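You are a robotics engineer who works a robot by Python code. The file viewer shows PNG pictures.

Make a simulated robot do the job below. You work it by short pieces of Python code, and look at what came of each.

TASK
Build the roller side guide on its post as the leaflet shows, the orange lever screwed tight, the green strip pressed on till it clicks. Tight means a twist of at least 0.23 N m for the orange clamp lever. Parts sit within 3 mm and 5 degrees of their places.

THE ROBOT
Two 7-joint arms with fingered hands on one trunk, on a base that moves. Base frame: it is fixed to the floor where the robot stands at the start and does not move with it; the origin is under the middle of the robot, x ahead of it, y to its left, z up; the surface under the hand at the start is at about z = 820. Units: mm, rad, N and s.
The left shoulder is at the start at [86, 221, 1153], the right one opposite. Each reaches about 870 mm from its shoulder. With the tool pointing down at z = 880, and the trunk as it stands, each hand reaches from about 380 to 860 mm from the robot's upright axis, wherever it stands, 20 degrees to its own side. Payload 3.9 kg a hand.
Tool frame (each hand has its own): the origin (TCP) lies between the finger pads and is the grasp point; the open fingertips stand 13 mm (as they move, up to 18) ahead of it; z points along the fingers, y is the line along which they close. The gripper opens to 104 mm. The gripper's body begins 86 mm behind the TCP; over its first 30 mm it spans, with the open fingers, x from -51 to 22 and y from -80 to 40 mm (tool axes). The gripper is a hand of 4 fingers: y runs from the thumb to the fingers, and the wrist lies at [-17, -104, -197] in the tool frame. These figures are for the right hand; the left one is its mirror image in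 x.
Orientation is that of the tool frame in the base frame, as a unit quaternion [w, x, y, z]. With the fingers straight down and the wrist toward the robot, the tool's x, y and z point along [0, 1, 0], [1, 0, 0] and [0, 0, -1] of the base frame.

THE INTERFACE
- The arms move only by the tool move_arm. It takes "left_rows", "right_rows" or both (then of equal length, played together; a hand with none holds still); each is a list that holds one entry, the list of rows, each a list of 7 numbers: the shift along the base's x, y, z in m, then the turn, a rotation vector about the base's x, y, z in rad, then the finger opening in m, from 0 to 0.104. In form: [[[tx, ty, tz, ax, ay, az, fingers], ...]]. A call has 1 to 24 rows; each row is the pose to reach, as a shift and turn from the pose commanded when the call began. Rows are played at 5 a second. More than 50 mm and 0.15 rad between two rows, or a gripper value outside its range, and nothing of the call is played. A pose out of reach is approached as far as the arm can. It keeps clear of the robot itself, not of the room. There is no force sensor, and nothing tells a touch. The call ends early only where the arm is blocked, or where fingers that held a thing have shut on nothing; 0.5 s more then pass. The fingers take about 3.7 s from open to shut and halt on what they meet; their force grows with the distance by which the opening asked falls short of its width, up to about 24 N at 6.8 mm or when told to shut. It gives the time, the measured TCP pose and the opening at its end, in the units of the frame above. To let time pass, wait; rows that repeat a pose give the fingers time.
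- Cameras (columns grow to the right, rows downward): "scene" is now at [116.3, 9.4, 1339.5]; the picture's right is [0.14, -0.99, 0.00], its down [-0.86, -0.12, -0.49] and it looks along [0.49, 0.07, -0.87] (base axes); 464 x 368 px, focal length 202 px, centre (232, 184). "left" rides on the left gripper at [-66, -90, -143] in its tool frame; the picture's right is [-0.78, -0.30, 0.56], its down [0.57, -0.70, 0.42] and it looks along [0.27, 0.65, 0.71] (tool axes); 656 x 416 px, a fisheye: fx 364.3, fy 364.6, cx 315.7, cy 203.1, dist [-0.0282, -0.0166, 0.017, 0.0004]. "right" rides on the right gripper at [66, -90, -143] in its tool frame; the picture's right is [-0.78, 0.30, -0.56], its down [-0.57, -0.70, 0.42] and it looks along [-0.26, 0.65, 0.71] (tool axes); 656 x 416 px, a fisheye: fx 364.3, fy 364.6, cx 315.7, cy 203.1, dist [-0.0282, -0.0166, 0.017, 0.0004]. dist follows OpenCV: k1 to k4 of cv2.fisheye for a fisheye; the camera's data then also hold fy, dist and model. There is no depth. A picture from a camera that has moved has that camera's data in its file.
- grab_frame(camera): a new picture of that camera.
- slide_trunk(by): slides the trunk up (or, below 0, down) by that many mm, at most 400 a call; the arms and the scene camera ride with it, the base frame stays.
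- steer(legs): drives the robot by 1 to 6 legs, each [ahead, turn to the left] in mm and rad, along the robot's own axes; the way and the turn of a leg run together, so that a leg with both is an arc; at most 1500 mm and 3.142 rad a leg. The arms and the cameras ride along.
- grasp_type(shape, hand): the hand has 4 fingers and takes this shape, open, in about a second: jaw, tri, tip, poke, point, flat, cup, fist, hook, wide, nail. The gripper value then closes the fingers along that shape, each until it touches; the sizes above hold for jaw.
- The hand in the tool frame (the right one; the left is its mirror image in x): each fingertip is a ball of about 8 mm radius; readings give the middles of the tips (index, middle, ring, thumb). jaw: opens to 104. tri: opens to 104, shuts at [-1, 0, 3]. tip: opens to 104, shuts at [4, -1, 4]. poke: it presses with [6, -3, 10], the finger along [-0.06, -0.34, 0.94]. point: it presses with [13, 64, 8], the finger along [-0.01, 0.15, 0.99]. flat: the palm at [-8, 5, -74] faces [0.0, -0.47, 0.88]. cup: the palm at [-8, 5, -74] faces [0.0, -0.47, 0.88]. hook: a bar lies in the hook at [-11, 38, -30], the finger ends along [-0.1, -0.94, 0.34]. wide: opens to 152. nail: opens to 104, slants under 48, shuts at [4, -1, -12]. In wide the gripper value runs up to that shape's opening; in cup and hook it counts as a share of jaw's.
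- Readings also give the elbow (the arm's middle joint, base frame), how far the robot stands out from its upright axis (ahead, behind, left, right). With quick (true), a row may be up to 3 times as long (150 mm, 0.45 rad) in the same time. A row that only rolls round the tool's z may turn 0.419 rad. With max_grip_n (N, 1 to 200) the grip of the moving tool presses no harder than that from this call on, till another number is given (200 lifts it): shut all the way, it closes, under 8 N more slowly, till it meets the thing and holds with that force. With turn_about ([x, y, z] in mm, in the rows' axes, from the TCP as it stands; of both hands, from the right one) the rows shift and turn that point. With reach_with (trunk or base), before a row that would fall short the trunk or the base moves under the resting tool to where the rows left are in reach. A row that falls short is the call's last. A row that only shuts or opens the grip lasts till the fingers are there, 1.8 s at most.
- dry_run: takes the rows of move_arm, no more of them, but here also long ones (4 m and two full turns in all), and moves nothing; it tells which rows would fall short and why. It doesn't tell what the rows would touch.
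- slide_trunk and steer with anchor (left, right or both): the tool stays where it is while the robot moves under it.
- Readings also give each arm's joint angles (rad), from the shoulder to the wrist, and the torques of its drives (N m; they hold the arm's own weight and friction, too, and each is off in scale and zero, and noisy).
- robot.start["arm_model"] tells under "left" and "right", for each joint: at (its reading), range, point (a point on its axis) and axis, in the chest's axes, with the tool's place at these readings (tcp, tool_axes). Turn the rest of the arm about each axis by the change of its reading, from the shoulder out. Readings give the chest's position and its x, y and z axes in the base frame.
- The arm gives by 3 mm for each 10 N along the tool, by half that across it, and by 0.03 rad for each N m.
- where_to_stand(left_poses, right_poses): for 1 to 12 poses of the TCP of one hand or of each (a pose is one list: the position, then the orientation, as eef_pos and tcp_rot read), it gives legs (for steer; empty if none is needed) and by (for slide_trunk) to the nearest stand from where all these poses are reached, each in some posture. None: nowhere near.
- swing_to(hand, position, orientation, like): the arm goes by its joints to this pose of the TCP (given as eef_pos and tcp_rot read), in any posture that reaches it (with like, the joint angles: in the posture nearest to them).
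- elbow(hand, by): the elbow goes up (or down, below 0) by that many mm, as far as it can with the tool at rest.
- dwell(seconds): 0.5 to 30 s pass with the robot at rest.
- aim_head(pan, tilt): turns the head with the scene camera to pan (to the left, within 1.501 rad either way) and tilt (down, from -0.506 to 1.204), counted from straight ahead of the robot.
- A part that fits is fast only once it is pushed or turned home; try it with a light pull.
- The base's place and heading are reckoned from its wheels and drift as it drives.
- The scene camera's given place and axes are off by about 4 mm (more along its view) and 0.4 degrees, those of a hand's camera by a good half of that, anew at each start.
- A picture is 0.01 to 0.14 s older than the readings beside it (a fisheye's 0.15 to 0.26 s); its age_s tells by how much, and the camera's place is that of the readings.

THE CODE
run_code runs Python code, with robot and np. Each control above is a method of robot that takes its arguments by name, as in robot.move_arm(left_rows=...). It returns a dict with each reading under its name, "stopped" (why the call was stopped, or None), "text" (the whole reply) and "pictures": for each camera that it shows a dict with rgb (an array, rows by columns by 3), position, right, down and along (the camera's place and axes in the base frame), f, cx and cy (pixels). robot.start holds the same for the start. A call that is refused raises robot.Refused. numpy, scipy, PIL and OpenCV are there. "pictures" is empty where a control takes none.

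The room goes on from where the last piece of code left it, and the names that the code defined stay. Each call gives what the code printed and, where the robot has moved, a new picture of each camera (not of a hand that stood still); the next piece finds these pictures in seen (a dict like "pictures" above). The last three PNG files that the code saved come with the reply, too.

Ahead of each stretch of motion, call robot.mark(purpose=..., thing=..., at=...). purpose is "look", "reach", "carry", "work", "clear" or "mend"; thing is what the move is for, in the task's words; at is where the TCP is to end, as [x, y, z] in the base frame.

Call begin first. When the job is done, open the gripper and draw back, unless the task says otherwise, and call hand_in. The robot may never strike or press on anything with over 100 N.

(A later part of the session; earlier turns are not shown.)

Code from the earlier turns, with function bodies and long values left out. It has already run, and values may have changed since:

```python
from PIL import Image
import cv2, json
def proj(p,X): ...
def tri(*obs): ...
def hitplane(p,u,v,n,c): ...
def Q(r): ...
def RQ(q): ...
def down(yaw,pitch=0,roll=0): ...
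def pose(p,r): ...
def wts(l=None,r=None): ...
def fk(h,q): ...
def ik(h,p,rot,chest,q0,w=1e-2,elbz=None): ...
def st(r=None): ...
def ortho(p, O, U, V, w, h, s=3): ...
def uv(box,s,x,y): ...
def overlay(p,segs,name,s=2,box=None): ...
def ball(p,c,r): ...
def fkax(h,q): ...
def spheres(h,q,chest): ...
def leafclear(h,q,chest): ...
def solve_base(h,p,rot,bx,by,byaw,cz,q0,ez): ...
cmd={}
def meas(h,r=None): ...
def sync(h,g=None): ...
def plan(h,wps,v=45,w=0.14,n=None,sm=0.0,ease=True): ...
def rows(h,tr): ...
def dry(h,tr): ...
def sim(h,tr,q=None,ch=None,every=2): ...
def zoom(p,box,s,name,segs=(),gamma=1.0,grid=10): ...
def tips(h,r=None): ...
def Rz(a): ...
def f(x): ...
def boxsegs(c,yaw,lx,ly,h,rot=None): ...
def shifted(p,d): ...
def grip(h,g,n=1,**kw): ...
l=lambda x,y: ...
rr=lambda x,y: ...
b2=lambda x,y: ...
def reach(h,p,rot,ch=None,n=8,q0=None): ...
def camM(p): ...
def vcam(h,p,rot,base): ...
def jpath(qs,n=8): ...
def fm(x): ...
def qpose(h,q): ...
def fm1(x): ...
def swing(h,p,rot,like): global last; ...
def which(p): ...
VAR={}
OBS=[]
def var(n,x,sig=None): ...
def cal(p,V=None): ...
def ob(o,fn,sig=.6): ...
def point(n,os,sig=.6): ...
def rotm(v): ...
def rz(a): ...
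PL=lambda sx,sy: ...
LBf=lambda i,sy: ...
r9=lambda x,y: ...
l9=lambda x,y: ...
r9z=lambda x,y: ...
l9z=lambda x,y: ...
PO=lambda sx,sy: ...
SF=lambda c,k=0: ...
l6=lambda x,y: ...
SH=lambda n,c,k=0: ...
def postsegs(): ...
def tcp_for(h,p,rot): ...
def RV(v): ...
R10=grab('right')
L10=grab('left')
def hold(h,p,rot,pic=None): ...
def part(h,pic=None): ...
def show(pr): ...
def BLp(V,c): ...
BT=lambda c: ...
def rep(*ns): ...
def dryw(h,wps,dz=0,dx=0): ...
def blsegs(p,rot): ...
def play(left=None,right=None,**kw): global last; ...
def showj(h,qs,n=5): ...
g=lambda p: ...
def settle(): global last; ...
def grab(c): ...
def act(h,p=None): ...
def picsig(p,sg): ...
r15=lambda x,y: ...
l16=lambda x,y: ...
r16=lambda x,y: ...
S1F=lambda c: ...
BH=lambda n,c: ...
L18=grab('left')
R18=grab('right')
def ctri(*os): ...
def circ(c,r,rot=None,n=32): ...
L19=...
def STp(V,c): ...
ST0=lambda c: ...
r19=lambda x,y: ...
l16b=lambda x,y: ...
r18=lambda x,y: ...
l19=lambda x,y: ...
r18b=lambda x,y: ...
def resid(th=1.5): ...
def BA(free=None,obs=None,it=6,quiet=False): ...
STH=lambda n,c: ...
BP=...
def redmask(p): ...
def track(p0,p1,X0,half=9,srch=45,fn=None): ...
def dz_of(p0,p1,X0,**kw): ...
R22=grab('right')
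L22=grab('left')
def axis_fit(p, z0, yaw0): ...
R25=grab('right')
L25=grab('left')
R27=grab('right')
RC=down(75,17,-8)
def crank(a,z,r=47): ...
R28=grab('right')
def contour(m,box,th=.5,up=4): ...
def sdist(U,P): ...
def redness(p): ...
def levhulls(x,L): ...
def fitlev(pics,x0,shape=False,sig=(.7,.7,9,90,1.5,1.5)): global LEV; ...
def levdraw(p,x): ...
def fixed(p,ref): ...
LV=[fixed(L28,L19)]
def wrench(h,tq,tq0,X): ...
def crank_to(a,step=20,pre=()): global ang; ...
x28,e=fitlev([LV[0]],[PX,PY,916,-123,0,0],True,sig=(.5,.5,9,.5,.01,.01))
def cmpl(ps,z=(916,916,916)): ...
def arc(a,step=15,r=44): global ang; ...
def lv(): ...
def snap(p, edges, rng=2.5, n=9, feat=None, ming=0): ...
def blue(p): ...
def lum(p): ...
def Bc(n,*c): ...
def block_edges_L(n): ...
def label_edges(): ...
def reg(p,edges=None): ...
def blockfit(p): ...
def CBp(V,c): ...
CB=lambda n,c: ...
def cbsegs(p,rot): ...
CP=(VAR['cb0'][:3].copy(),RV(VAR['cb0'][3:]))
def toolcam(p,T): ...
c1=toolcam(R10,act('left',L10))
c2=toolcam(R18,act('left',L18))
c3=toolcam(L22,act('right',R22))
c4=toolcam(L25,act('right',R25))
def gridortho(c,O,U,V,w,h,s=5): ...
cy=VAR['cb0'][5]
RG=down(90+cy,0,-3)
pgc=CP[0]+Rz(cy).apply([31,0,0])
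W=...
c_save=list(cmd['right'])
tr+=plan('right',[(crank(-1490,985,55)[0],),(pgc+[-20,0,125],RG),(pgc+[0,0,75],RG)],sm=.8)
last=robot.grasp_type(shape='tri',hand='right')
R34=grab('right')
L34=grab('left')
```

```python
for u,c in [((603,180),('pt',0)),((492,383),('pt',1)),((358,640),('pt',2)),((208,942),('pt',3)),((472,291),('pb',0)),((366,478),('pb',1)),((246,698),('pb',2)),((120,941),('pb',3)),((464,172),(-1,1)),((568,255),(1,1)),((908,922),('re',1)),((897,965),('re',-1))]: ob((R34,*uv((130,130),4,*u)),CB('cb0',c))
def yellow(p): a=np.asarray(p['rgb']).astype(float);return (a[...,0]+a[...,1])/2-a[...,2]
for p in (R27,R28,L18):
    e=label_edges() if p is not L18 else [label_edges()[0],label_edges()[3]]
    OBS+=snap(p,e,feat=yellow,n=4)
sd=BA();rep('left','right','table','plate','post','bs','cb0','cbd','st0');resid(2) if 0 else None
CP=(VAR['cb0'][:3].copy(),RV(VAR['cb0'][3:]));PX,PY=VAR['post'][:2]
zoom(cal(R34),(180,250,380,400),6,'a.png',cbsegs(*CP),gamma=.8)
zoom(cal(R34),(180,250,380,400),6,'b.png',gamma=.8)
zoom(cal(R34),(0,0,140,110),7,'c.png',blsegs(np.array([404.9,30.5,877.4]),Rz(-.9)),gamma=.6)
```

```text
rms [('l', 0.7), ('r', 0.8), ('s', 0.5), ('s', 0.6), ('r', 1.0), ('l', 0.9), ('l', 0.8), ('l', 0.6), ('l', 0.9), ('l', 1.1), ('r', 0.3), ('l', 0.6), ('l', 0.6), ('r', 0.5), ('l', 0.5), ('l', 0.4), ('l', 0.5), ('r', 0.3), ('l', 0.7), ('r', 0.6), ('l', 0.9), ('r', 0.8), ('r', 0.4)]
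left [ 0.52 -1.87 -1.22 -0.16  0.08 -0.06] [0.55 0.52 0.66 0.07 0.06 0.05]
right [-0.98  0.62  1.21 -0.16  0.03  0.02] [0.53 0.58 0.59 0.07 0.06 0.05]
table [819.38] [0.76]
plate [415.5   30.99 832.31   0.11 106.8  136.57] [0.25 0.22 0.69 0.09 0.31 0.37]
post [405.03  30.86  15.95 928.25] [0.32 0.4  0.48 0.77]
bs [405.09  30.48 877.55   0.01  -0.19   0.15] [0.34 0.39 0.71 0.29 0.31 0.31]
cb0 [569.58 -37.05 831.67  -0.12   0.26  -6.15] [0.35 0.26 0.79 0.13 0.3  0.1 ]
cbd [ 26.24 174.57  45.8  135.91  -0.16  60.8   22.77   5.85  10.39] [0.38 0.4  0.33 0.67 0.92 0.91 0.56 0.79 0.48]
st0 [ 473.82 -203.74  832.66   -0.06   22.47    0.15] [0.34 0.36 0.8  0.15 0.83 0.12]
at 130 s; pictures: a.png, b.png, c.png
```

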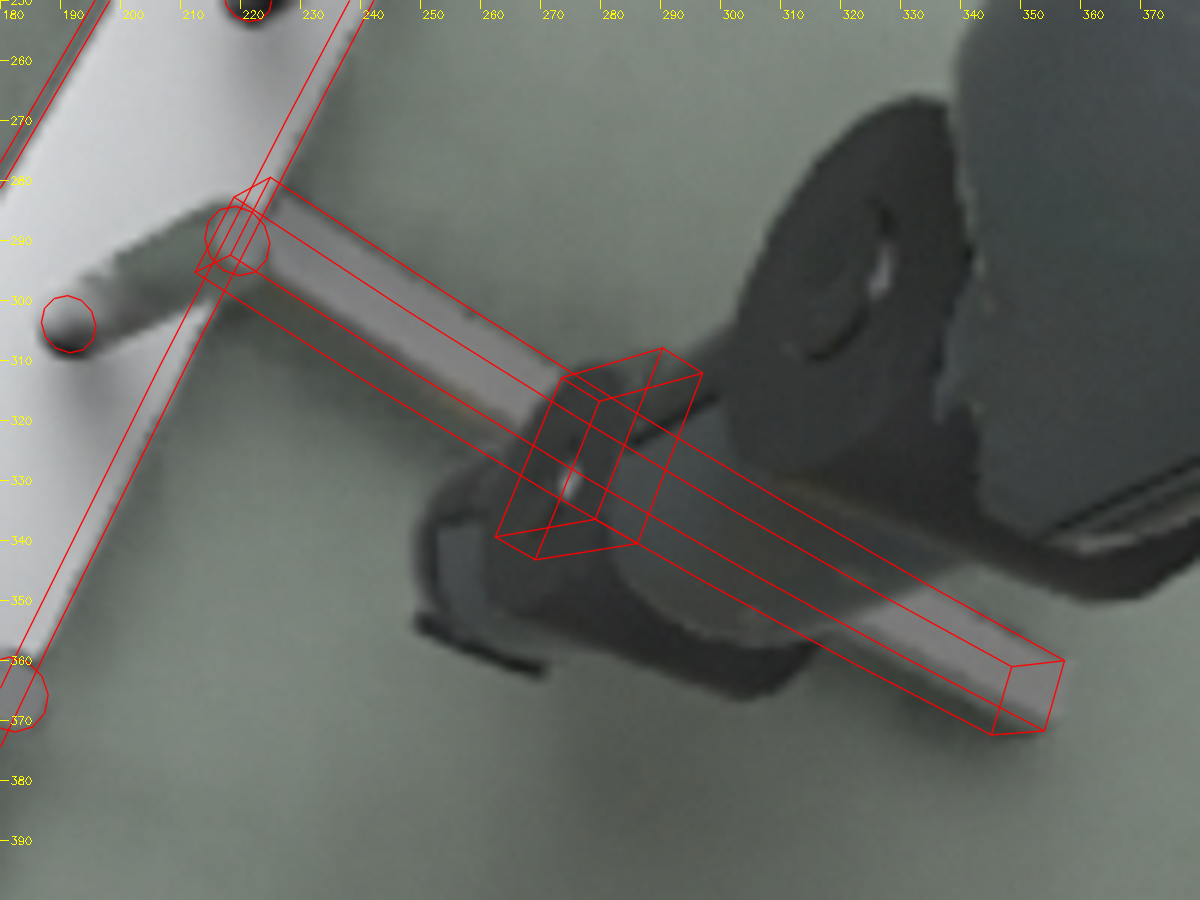

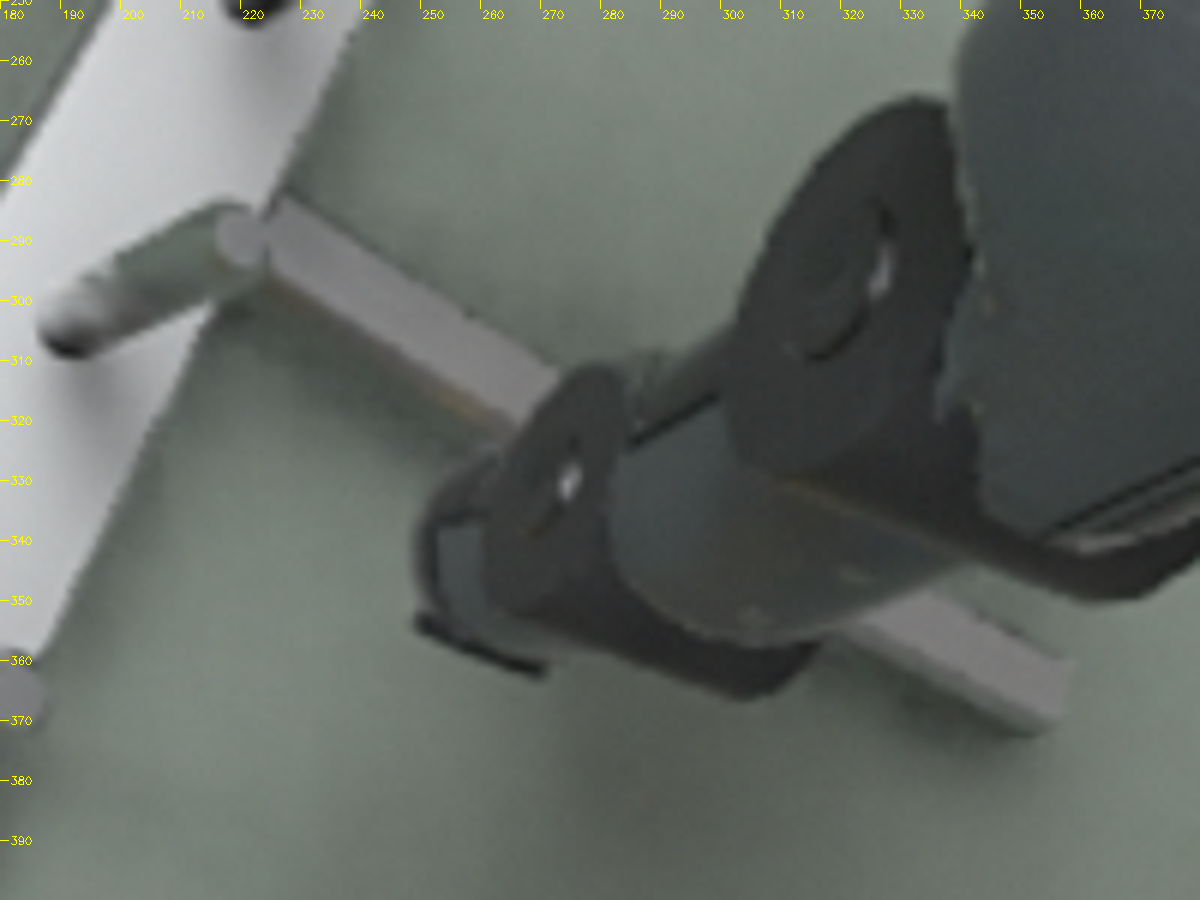

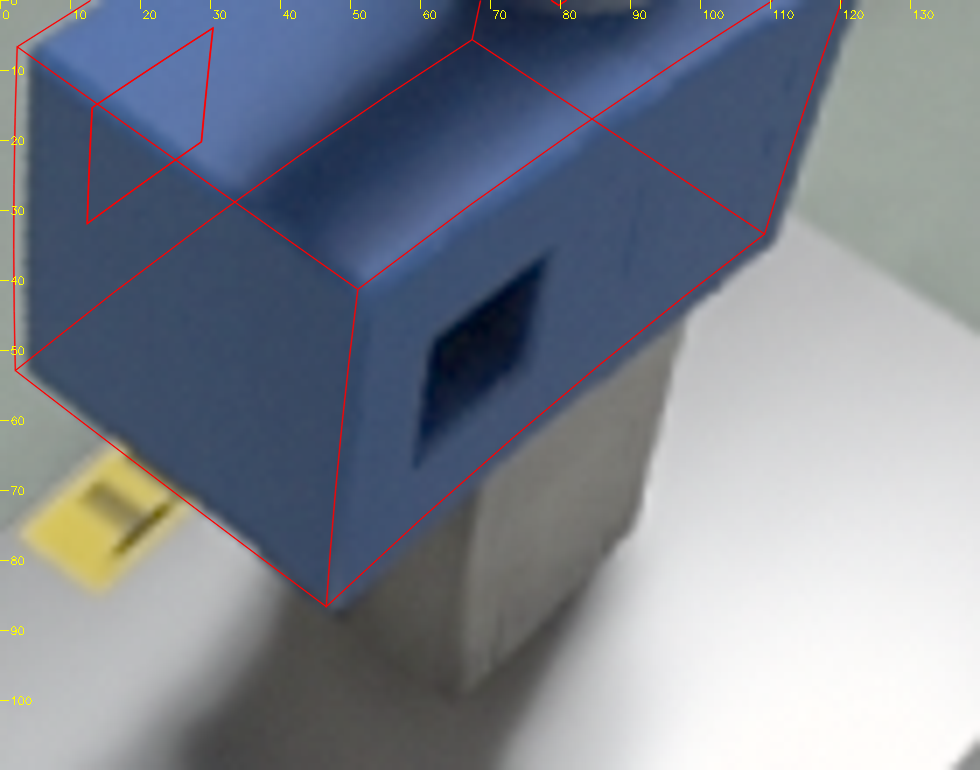

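```python
cy=VAR['cb0'][5];RG=down(90+cy,0,-2)
pgc=CP[0]+Rz(cy).apply([31.3,0,0]);pgc[2]=831.8
tr=[(pgc+[4,0,72],RG,36)]
tr+=[(pgc+[dx,0,dz],RG,g) for dx,dz,g in [(6,62,36),(6,52,36),(6,42,34),(5,32,32),(4,23,30),(2.5,15,28),(1,8,28),(0,3,28),(0,0,28)]]
play(right=tr,max_grip_n=200);settle();print(last['right_finger_gap'],tips('right'),last['right_joint torques'])
R35=grab('right');print(R35['est'])
zoom(cal(R35),(180,160,420,400),4,'a.png',cbsegs(*CP),gamma=.7)
```

```text
right at [600.77 -41.03 832.99] err [ 0.07 -0.63  1.19] read err [-0.    0.01  1.3 ] [ 0.1  -0.03 -0.01] gap 27.0 t 132.8 q [0.782, 0.374, -0.93, 0.991, 1.45, -0.902, -1.098]
28.3 [[593.76 -19.02 828.4 ]
 [614.56 -19.93 829.35]
 [627.74 -50.   888.22]
 [599.06 -62.42 829.57]] [16.32, 2.38, 4.76, 3.46, -0.32, 0.16, -0.13]
[[600.36 -42.22 833.69]
 [600.9  -40.2  833.  ]
 [600.97 -40.18 833.66]
 [600.7  -40.41 831.8 ]]
at 133 s; pictures: scene, right, a.png
```

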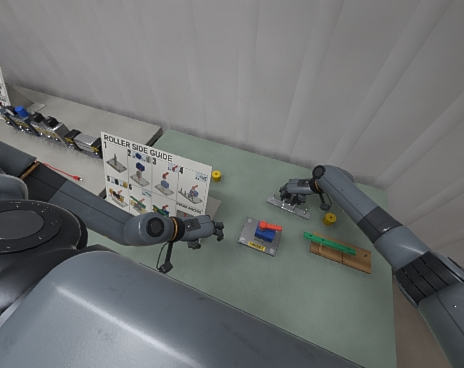

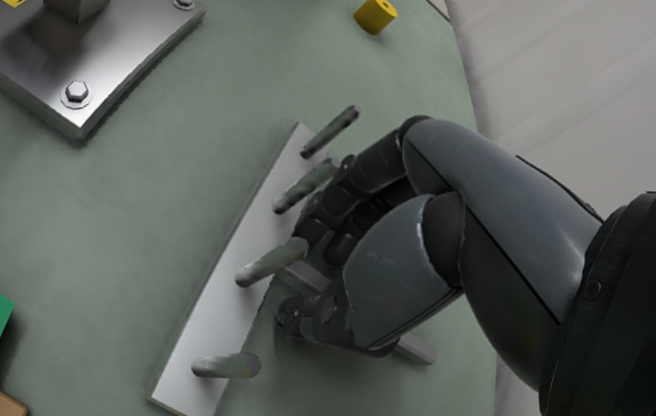

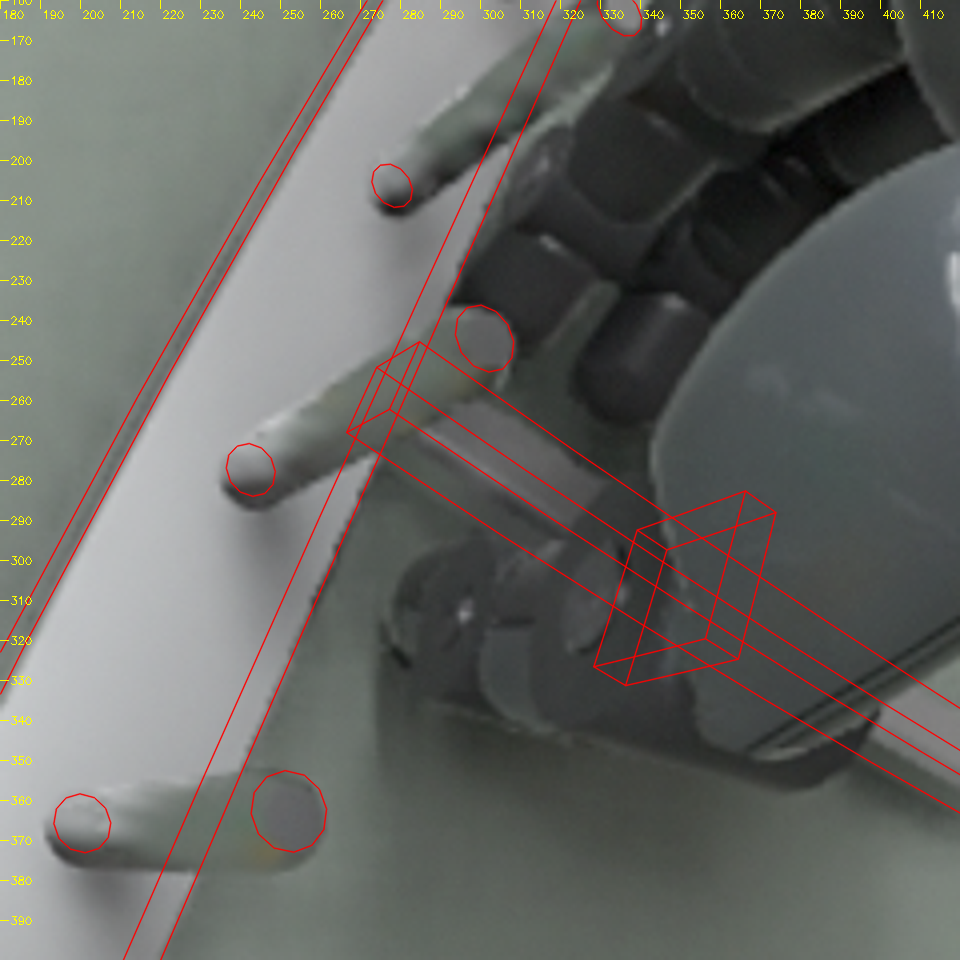

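```python
cmd0=cmd['right'][0].copy()
grip('right',0);settle();print(last['right_finger_gap'],last['right_fingertips'],last['right_joint torques'])
R36=grab('right');hold('right',*CP,R36)
robot.mark(purpose='carry',thing='pin bar (roller rail)',at=[345,3,901])
play(right=[(cmd0+[0,0,z],RG,0) for z in (3,8,15,22,26)]);settle();print(last['right_fingertips'],last['right_joint torques'])
R37=grab('right');pp=part('right',R37)
Image.fromarray(np.hstack([zoom(cal(R36),(140,90,450,416),2,None,cbsegs(*CP),gamma=.7,grid=20),zoom(cal(R37),(140,90,450,416),2,None,cbsegs(*pp),gamma=.7,grid=20)])).save('a.png')
```

```text
right at [600.85 -41.03 833.14] err [ 0.15 -0.62  1.34] read err [-0.2  -0.99  1.5 ] [ 0.14 -0.02  0.02] gap 5.1 t 135.2 q [0.782, 0.375, -0.93, 0.993, 1.45, -0.904, -1.098]
4.6 [[7.3, 9.3, 4.8], [-10.9, 8.9, 2.8], [-29.5, -5.9, -62.7], [0.0, -12.7, 2.6]] [16.19, 2.07, 4.45, 4.21, -0.18, 0.2, -0.06]
right at [601.1  -40.45 857.69] err [ 0.4  -0.04 -0.11] read err [ 0.4   0.11 -1.  ] [ 0.09 -0.02  0.05] gap 4.6 t 137.2 q [0.791, 0.445, -0.956, 1.115, 1.449, -0.915, -1.009]
[[7.3, 9.3, 4.8], [-10.8, 8.7, 3.8], [-30.0, -5.0, -64.0], [0.0, -12.7, 2.6]] [19.3, 2.14, 6.7, 5.12, -0.12, 0.39, 0.02]
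at 138 s; pictures: scene, right, a.png
```

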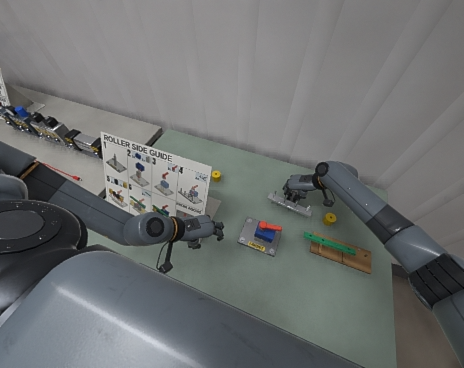

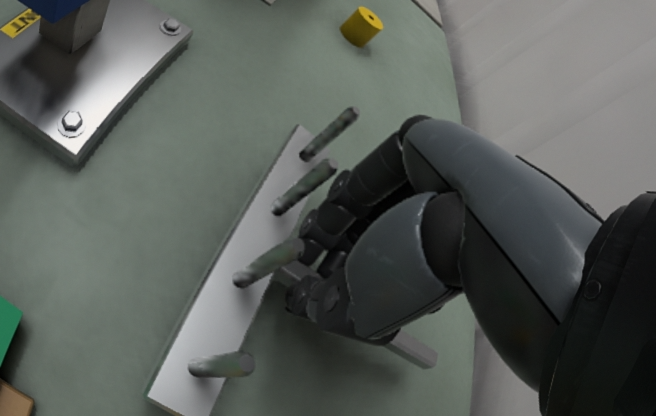

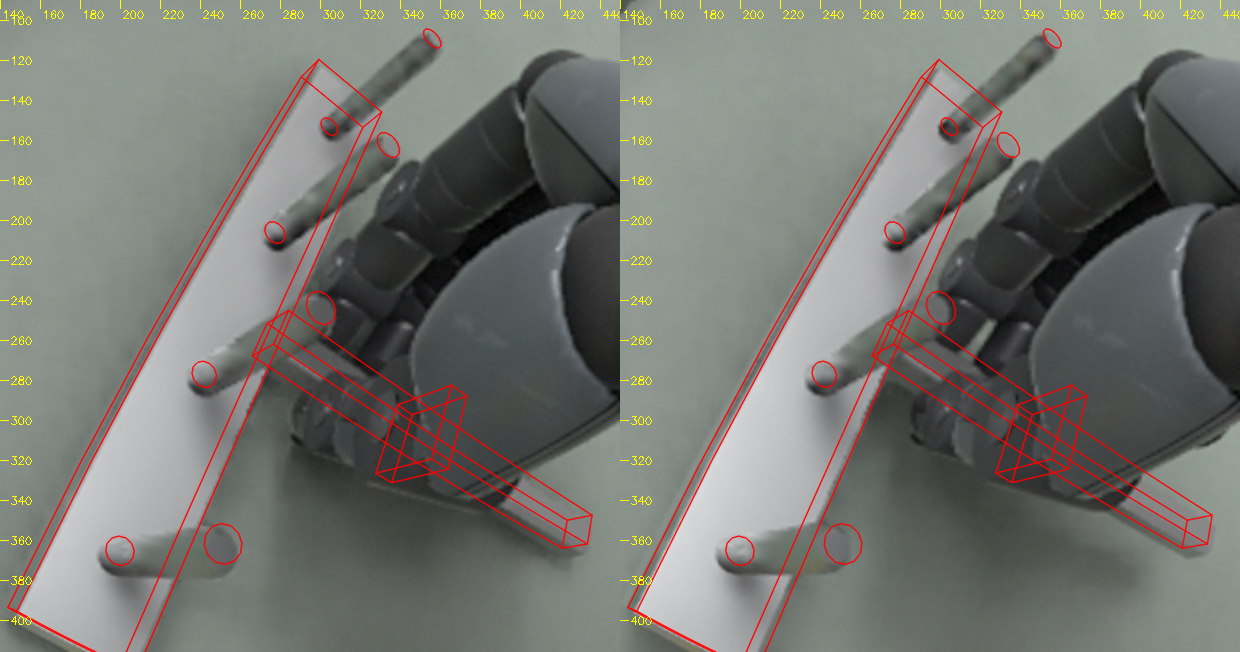

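```python
BY=-0.9;BC=np.array([405.05,30.7,877.5]);HOLE=BC+Rz(BY).apply([-21.4,-28,17.3]);print(HOLE)
def combat(d,dy=0,dz=0,rot=None):
    rot=rot or Rz(BY) # d: rod tip depth past the block's front face
    return HOLE+Rz(BY).apply([d,dy,dz])-rot.apply([136,0,-6]),rot
hold('right',pp[0]+[0,-1.5,-.8],RV([0,-.8,0])*pp[1],R37)
pe,re=tcp_for('right',*combat(-14))
tr=plan('right',[([585,-38,960],),([520,-30,1000],),(pe+[-6,0,100],re),(pe+[-4,0,40],),(pe,)],v=36,sm=.9)
print([t[0].round().tolist() for t in tr]);d=dry('right',tr);print(d)
if d.startswith('every'):
    play(right=tr);settle();R38=grab('right');L38=fixed(grab('left'),L19);pp=part('right',R38);print(show(pp),last['right_fingertips'],last['right_joint torques'])
    zoom(cal(R38),(140,90,560,416),3,'a.png',cbsegs(*pp)+blsegs(BC,Rz(BY)),gamma=.7,grid=20)
    zoom(L38,(280,0,656,300),3.5,'b.png',cbsegs(*pp)+blsegs(BC,Rz(BY)),gamma=.7,grid=20)
```

```text
[383.21   3.04 894.8 ]
[[598.0, -40.0, 877.0], [592.0, -39.0, 910.0], [583.0, -38.0, 942.0], [565.0, -35.0, 967.0], [538.0, -32.0, 986.0], [507.0, -28.0, 996.0], [473.0, -24.0, 1000.0], [439.0, -19.0, 1001.0], [405.0, -14.0, 1001.0], [371.0, -9.0, 1002.0], [336.0, -5.0, 1002.0], [303.0, -0.0, 1001.0], [277.0, 4.0, 994.0], [264.0, 5.0, 973.0], [262.0, 6.0, 942.0], [264.0, 6.0, 915.0], [265.0, 6.0, 903.0]]
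every row is in reach
right fingertips at the last pose, as now bent (base frame): [[257.0, 15.0, 899.0], [276.0, 15.0, 899.0], [293.0, 0.0, 968.0], [265.0, -7.0, 900.0]]
right at [264.65   5.55 902.79] err [-0.08 -0.48 -0.07] read err [-0.13 -0.82 -0.96] [-0.13  0.1  -0.17] gap 4.6 t 141.6 q [-0.143, 0.586, -0.942, 2.304, 0.529, -1.157, -0.564]
(array([232.77,   5.04, 901.25]), array([-0.09,  0.1 , -1.11])) [[7.3, 9.3, 4.8], [-10.8, 8.7, 3.8], [-30.0, -5.0, -64.0], [-0.2, -13.0, 3.0]] [4.51, -1.1, 1.84, 9.08, -0.34, 0.68, 0.03]
at 142 s; pictures: scene, right, a.png, b.png
```

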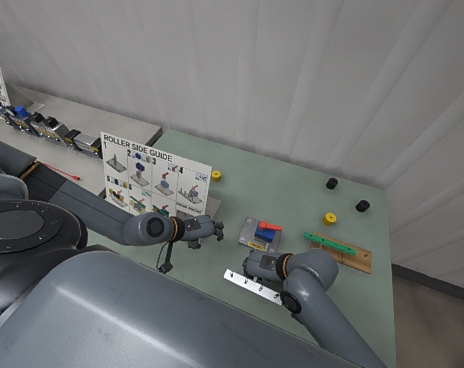

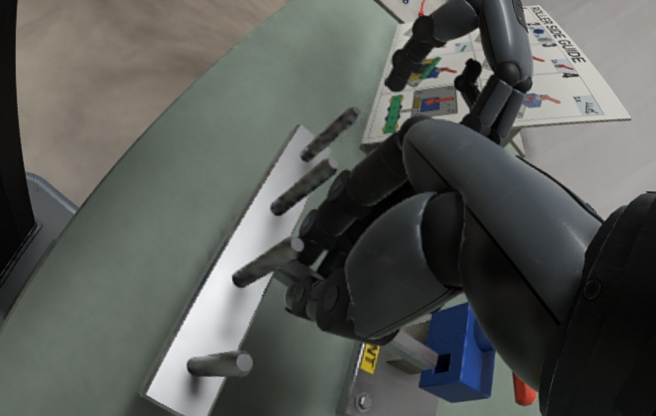

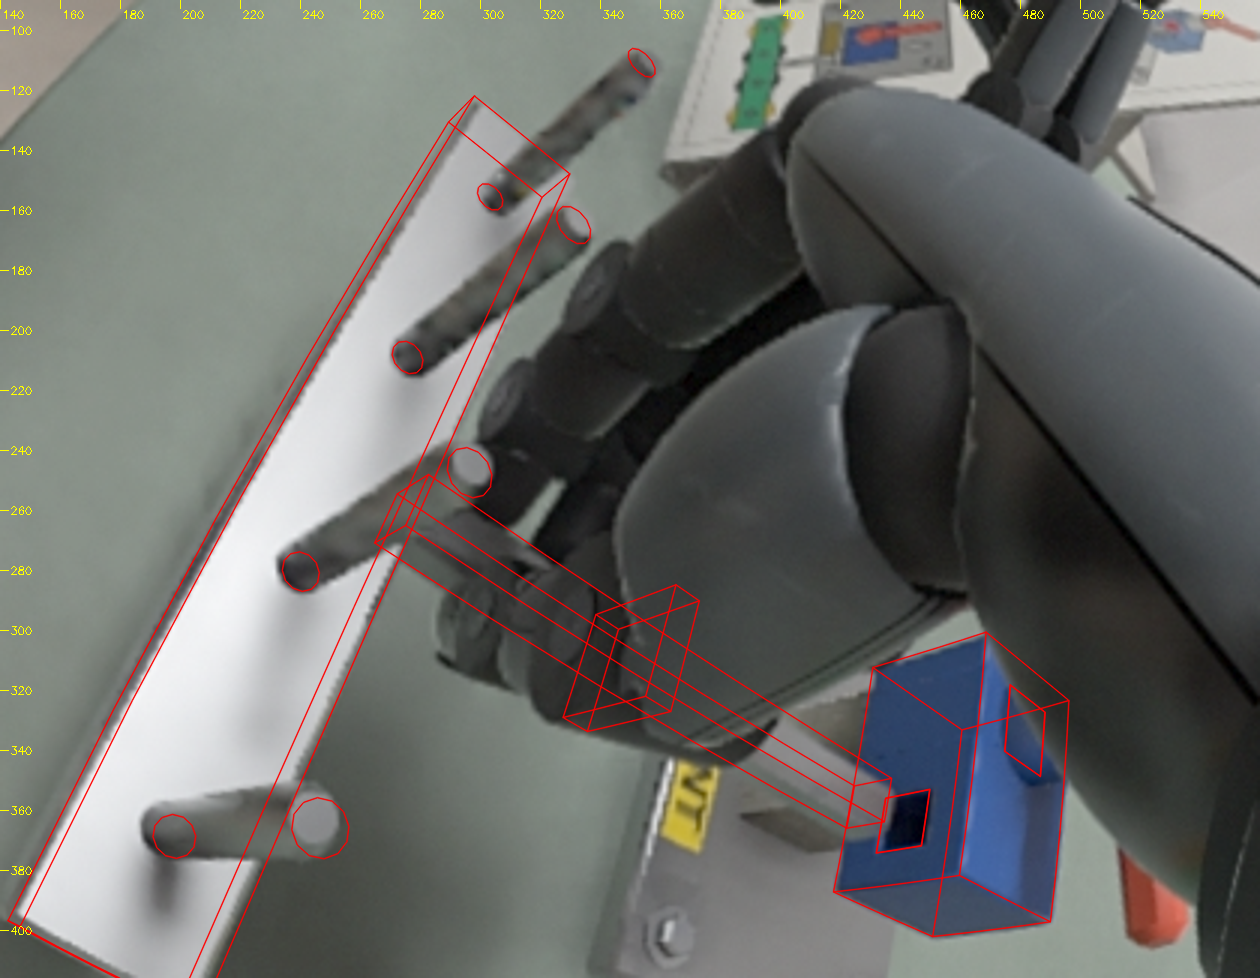

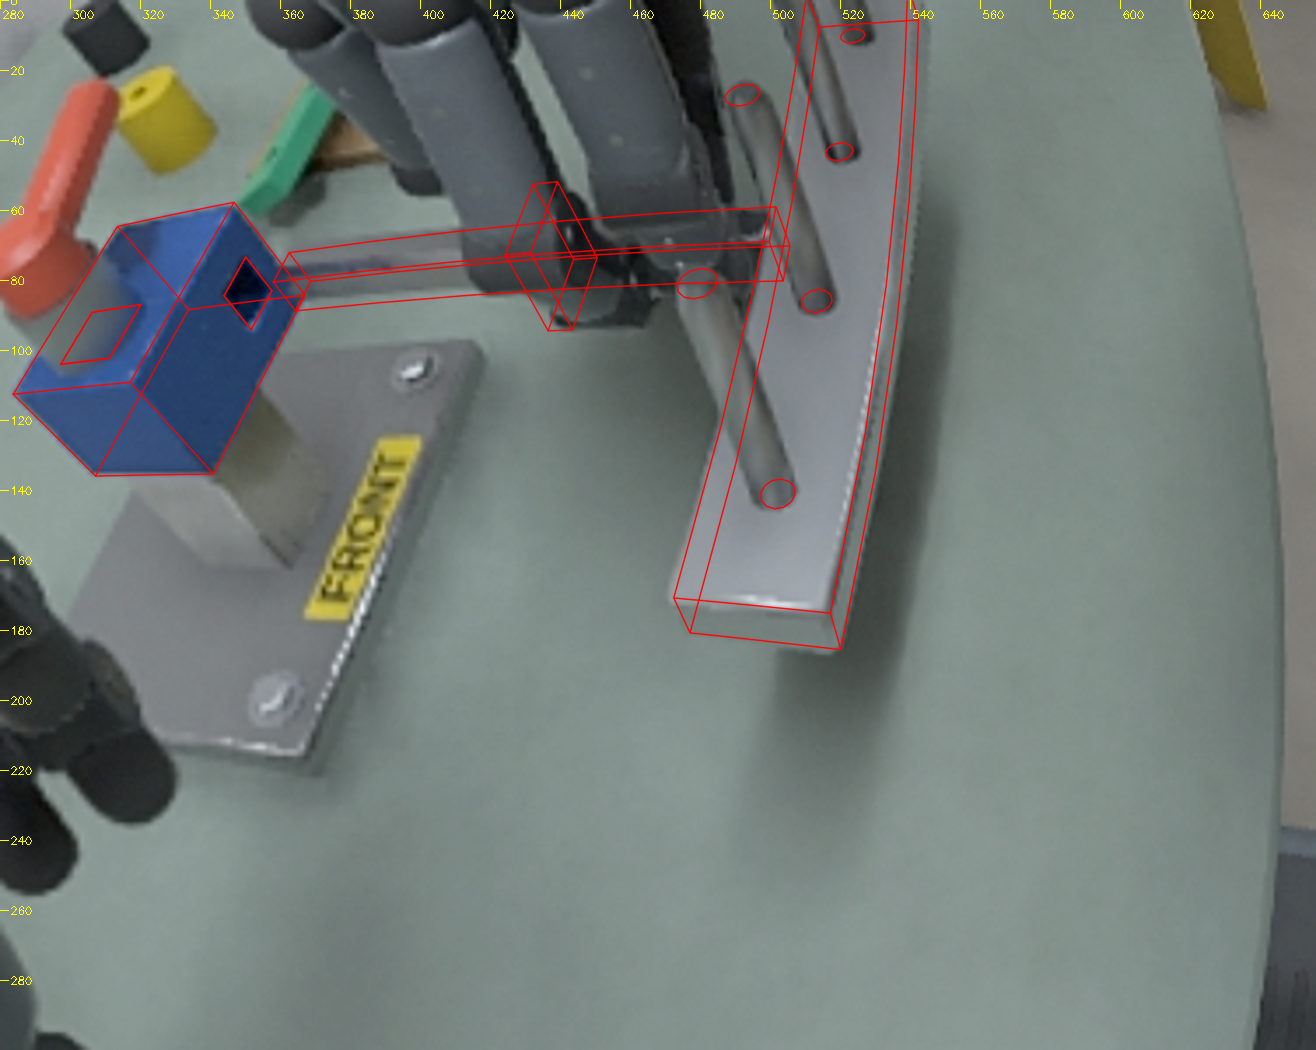

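```python
def rodline(d0,d1,w=12,dy=0,dz=0): return [np.array([HOLE+Rz(BY).apply([d,a*w/2+dy,b*w/2+dz]) for d in np.linspace(d0,d1,8)]) for a in(-1,1) for b in (-1,1)]
hs=[np.array([HOLE+Rz(BY).apply([0,a*6.9,b*6.9]) for a,b in [(-1,-1),(1,-1),(1,1),(-1,1),(-1,-1)]])]
Image.fromarray(np.vstack([zoom(cal(R38),(378,322,468,382),10,None,sg,gamma=.8) for sg in ([],rodline(-60,0)+hs)])).save('a.png')
Image.fromarray(np.vstack([zoom(L38,(335,55,425,105),12,None,sg,gamma=.8) for sg in ([],rodline(-70,0)+hs)])).save('b.png')
```

```text
at 142 s; pictures: a.png, b.png
```

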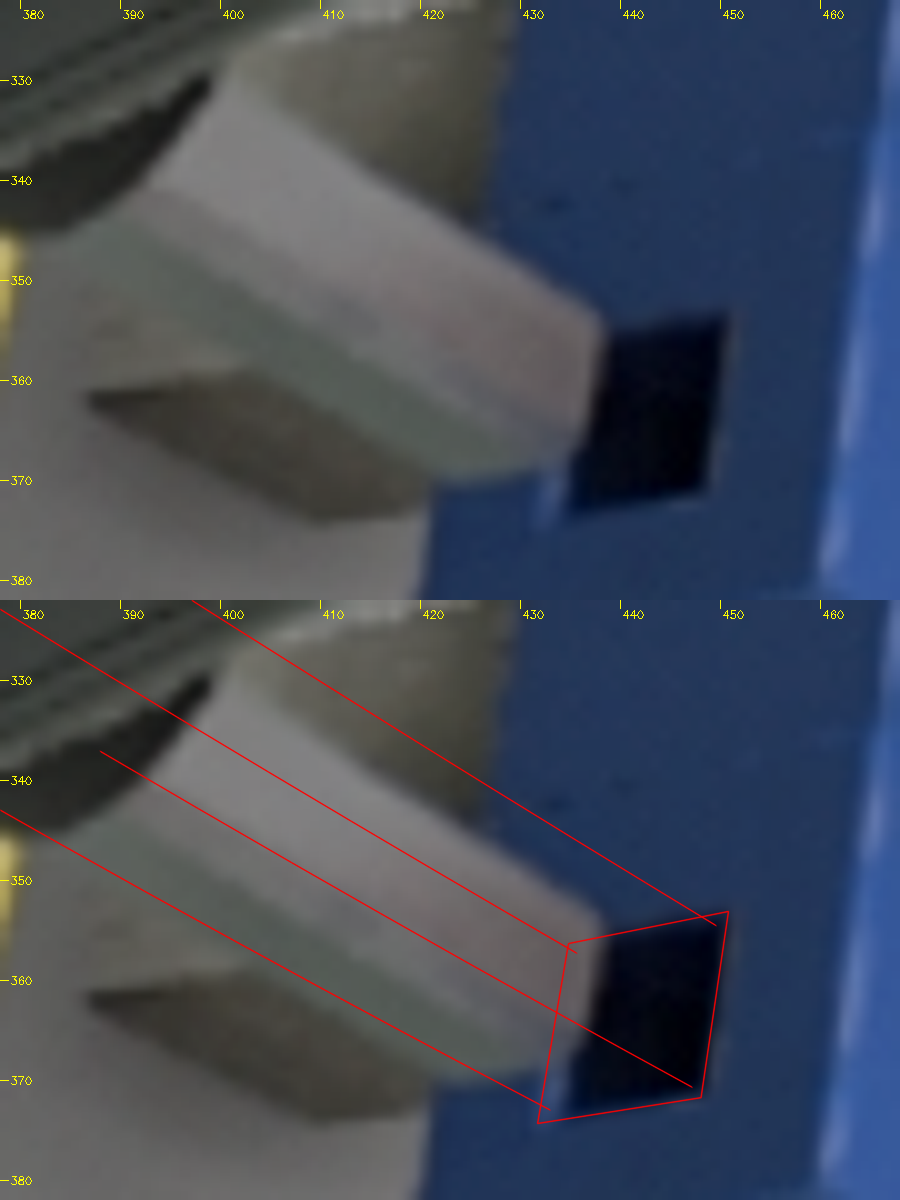

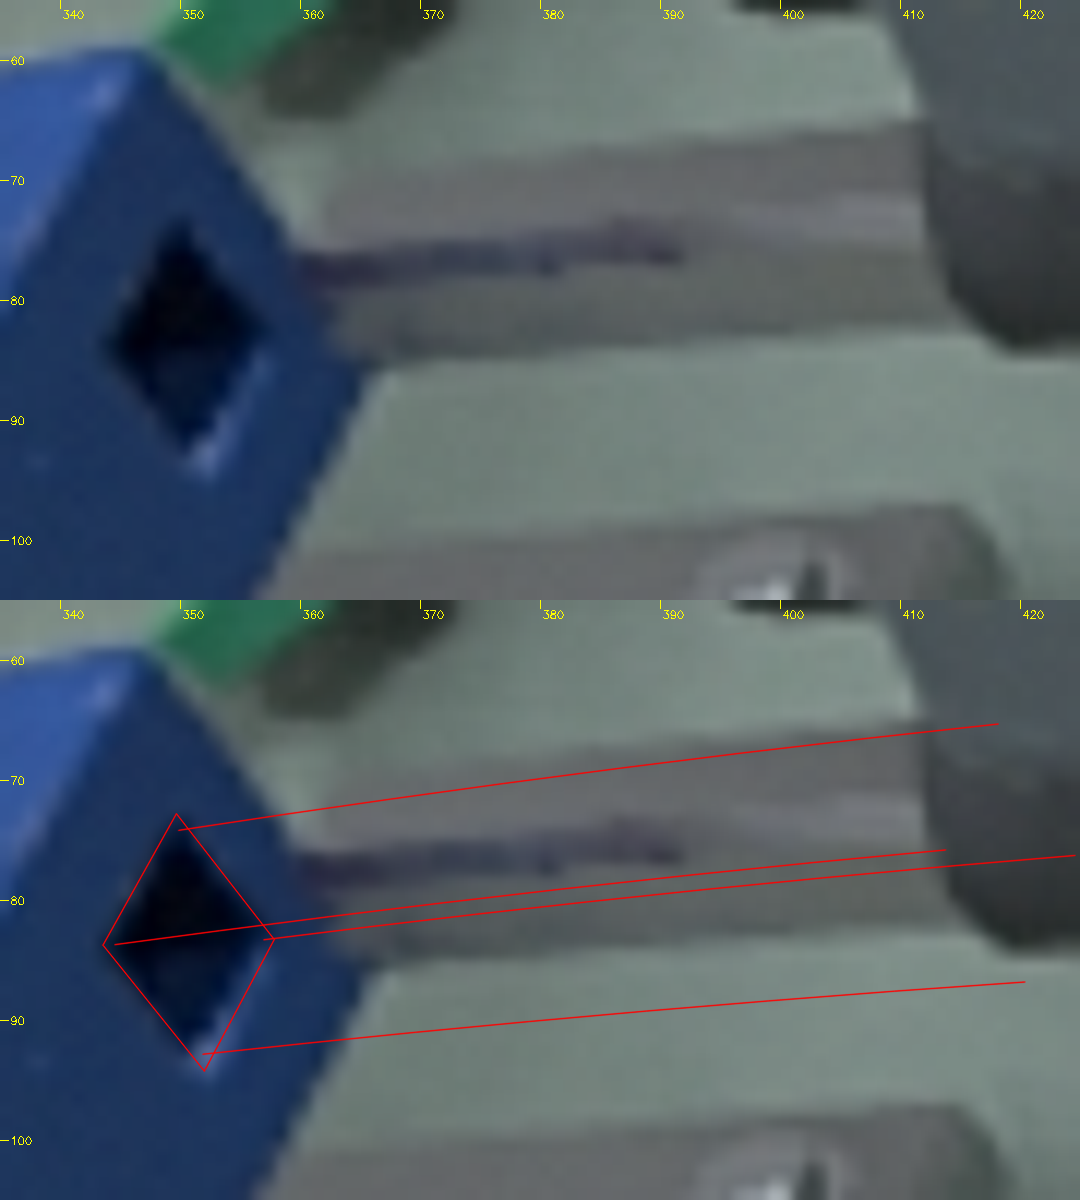

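```python
def ob_(o,fn,sig=.6): return (o[0],fn,np.array(o[1:],float),sig)
def lineob(p,fn,u,slope,sig=.4):
    n=np.array([-slope,1])/np.hypot(slope,1);return (p,fn,np.array(u,float),np.array([n/sig,[0,0]]))
def axispt(p,n,u):
    X=np.linspace(40,140,201);U=proj(cal(p),[VAR[n][:3]+rotm(VAR[n][3:])@[x,0,-6] for x in X]);x=X[np.linalg.norm(U-u,axis=1).argmin()]
    return lambda V:V[n][:3]+rotm(V[n][3:])@[x,0,V['rodz'][0]]
var('ch',[*pp[0],*np.degrees(pp[1].as_rotvec())]);var('rodz',[-6],1);var('b2',[*BC,0,0,BY],[1,1,1,.2,.2,.5]);var('pic%d'%id(R38),np.zeros(3),.6)
O=[]
for u,c in [((642,62),('pt',0)),((574,221),('pt',1)),((471,468),('pt',2)),((316,819),('pt',3)),((496,199),('pb',0)),((410,358),('pb',1)),((299,571),('pb',2)),((167,828),('pb',3)),((479,99),(-1,1)),((571,176),(1,1)),((12,908),(-1,-1))]: O.append(ob_((R38,*uv((140,90),3,*u)),CB('ch',c),.8))
for u,c in [((697,284),('pt',0)),((743,95),('pt',1)),((774,493),('pb',0)),((818,301),('pb',1)),((844,153),('pb',2)),((859,38),('pb',3)),((669,595),(1,1)),((826,610),(-1,1))]: O.append(ob_((L38,*uv((280,0),3.5,*u)),CB('ch',c),.8))
for p,u,sl_ in [(R38,(402,344.8),.63),(R38,(420,356),.62),(L38,(368,77.35),-.09),(L38,(410,74),-.07)]: O.append(lineob(p,axispt(p,'ch',u),u,sl_,.3))
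for p,u,c in [(R38,(451.2,352.8),('r',1,1)),(R38,(448.7,371.5),('r',-1,1)),(R38,(431.3,375),('r',-1,-1)),(L38,(349.8,72.8),('r',-1,1)),(L38,(343.2,83.8),('r',1,1)),(L38,(352,95.2),('r',1,-1)),(L38,(358,83),('r',-1,-1))]: O.append(ob_((p,*u),BH('b2',c)))
for u,c in [((834,892),(-1,-1,0)),((958,876),(-1,-1,1)),((1052,922),(1,-1,1)),((935,938),(1,-1,0)),((987,631),(-1,1,1)),((873,667),(-1,1,0))]: O.append(ob_((R38,*uv((140,90),3,*u)),BH('b2',c)))
sd=BA(['ch','rodz','b2','rodh','pic%d'%id(R38)],O);rep('ch','rodz','b2','rodh')
BY=VAR['b2'][5];HOLE=BH('b2',('r',0,0))(VAR);RZ_=VAR['rodz'][0]
tipc=VAR['ch'][:3]+rotm(VAR['ch'][3:])@[136,0,RZ_];print(HOLE,Rz(-BY).apply(tipc-HOLE))
```

```text
rms [('r', 1.0), ('n', 0.7)]
ch [232.16   4.8  901.49  -0.37   0.06  -2.15] [0.22 0.31 0.31 0.12 0.2  0.06]
rodz [-5.79] [0.44]
b2 [405.17  30.41 877.45  -0.    -0.08  -0.87] [0.41 0.37 0.44 0.18 0.19 0.33]
rodh [-27.8   17.12  14.37  14.41] [0.34 0.33 0.42 0.44]
[383.34   2.94 894.54] [-15.22  -3.51   1.03]
at 142 s; pictures: none, as the robot has not moved
```

```python
def combat(d,dy=0,dz=0,rot=None):
    rot=rot or Rz(BY);return HOLE+Rz(BY).apply([d,dy,dz])-rot.apply([136,0,RZ_]),rot
hold('right',VAR['ch'][:3],RV(VAR['ch'][3:]),R38)
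play(right=plan('right',[tcp_for('right',*combat(-8)),tcp_for('right',*combat(-3))],v=5));settle()
def rodview(d1=0):
    Rp=grab('right');Lp=fixed(grab('left'),L19);pp=part('right',Rp);print(show(pp),'tip',Rz(-BY).apply(pp[0]+pp[1].apply([136,0,RZ_])-HOLE),last['right_fingertips'],last['right_joint torques'])
    hs=[np.array([HOLE+Rz(BY).apply([0,a*7.2,b*7.2]) for a,b in [(-1,-1),(1,-1),(1,1),(-1,1),(-1,-1)]])]
    u=proj(cal(Rp),HOLE)[0].astype(int)
    Image.fromarray(np.vstack([zoom(cal(Rp),(u[0]-55,u[1]-40,u[0]+35,u[1]+20),10,None,rodline(-60,0,10.3)+hs,gamma=.8),zoom(Lp,(335,55,425,105),10,None,rodline(-70,0,10.3)+hs,gamma=.8)])).save('a.png')
    return Rp,Lp
R39,L39=rodview()
```

```text
right at [276.08   6.22 902.16] err [-0.35 -0.3   0.02] read err [-0.33 -0.32 -0.74] [ 0.07  0.05 -0.1 ] gap 4.5 t 143.3 q [-0.105, 0.583, -0.923, 2.278, 0.586, -1.157, -0.588]
(array([243.81,   4.52, 900.24]), array([ 0.06,  0.05, -0.97])) tip [-3.54 -0.78 -0.22] [[7.3, 9.3, 4.8], [-10.7, 7.9, 3.3], [-29.4, -4.5, -63.9], [0.9, -13.2, 3.6]] [4.68, -0.87, 2.18, 9.07, -0.35, 0.69, 0.03]
at 144 s; pictures: scene, right, a.png
```

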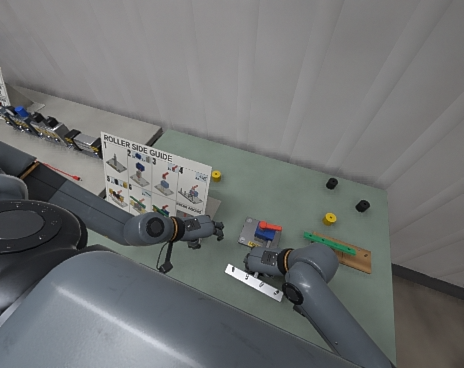

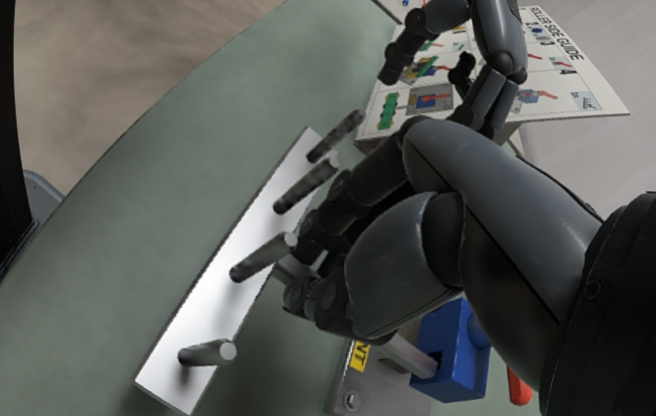

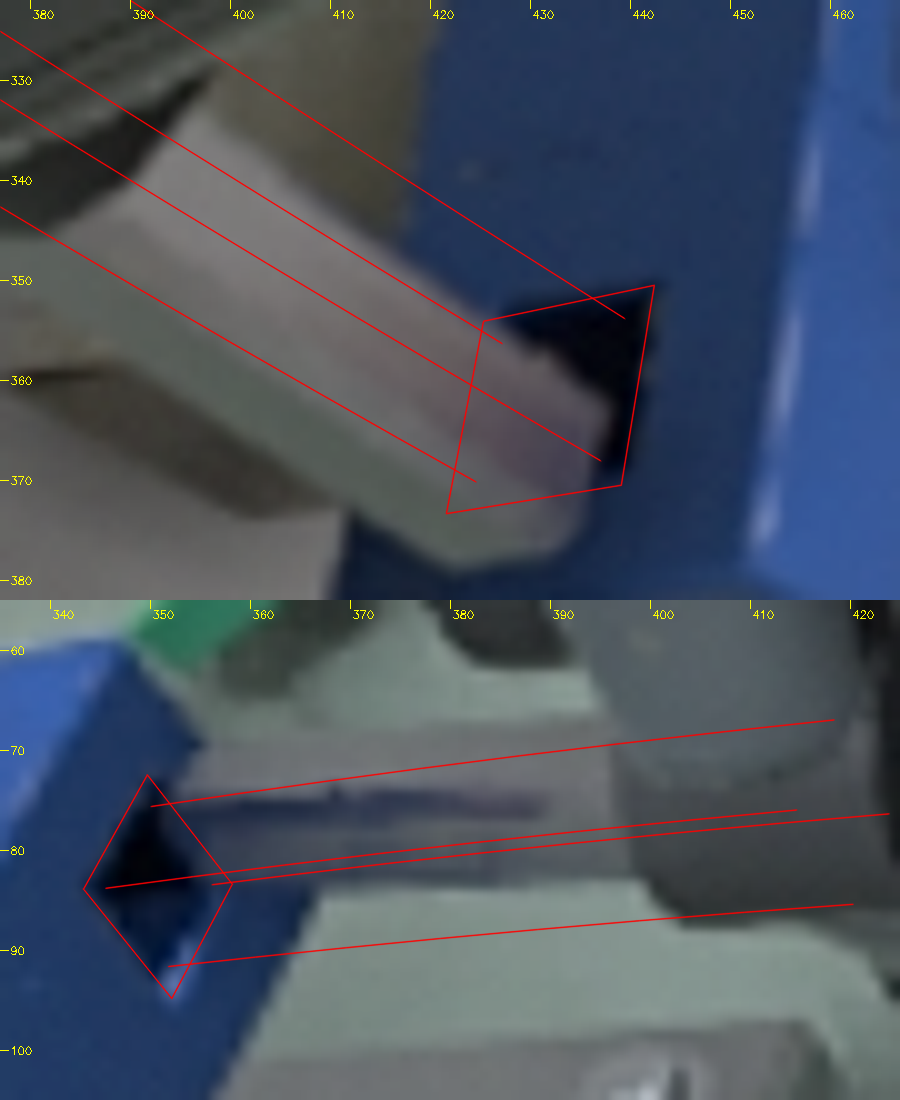

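```python
R40=grab('right');L40=fixed(grab('left'),L19)
print(np.abs(np.asarray(R40['rgb']).astype(int)-R39['rgb']).mean(),track(R39,R40,part('right',R39)[0]+[0,-66,45.8]))
zoom(cal(R40),(120,90,540,416),3,'a.png',gamma=.7,grid=20)
zoom(L40,(280,0,600,250),4,'b.png',gamma=.7,grid=20)
Image.fromarray(np.hstack([zoom(p,(265,220,355,325),5,None,gamma=.5) for p in (R36,R38,R40)])).save('c.png')
```

```text
4.170067229518449 (array([258.85, 335.71]), 0.8532980680465698)
at 144 s; pictures: a.png, b.png, c.png
```

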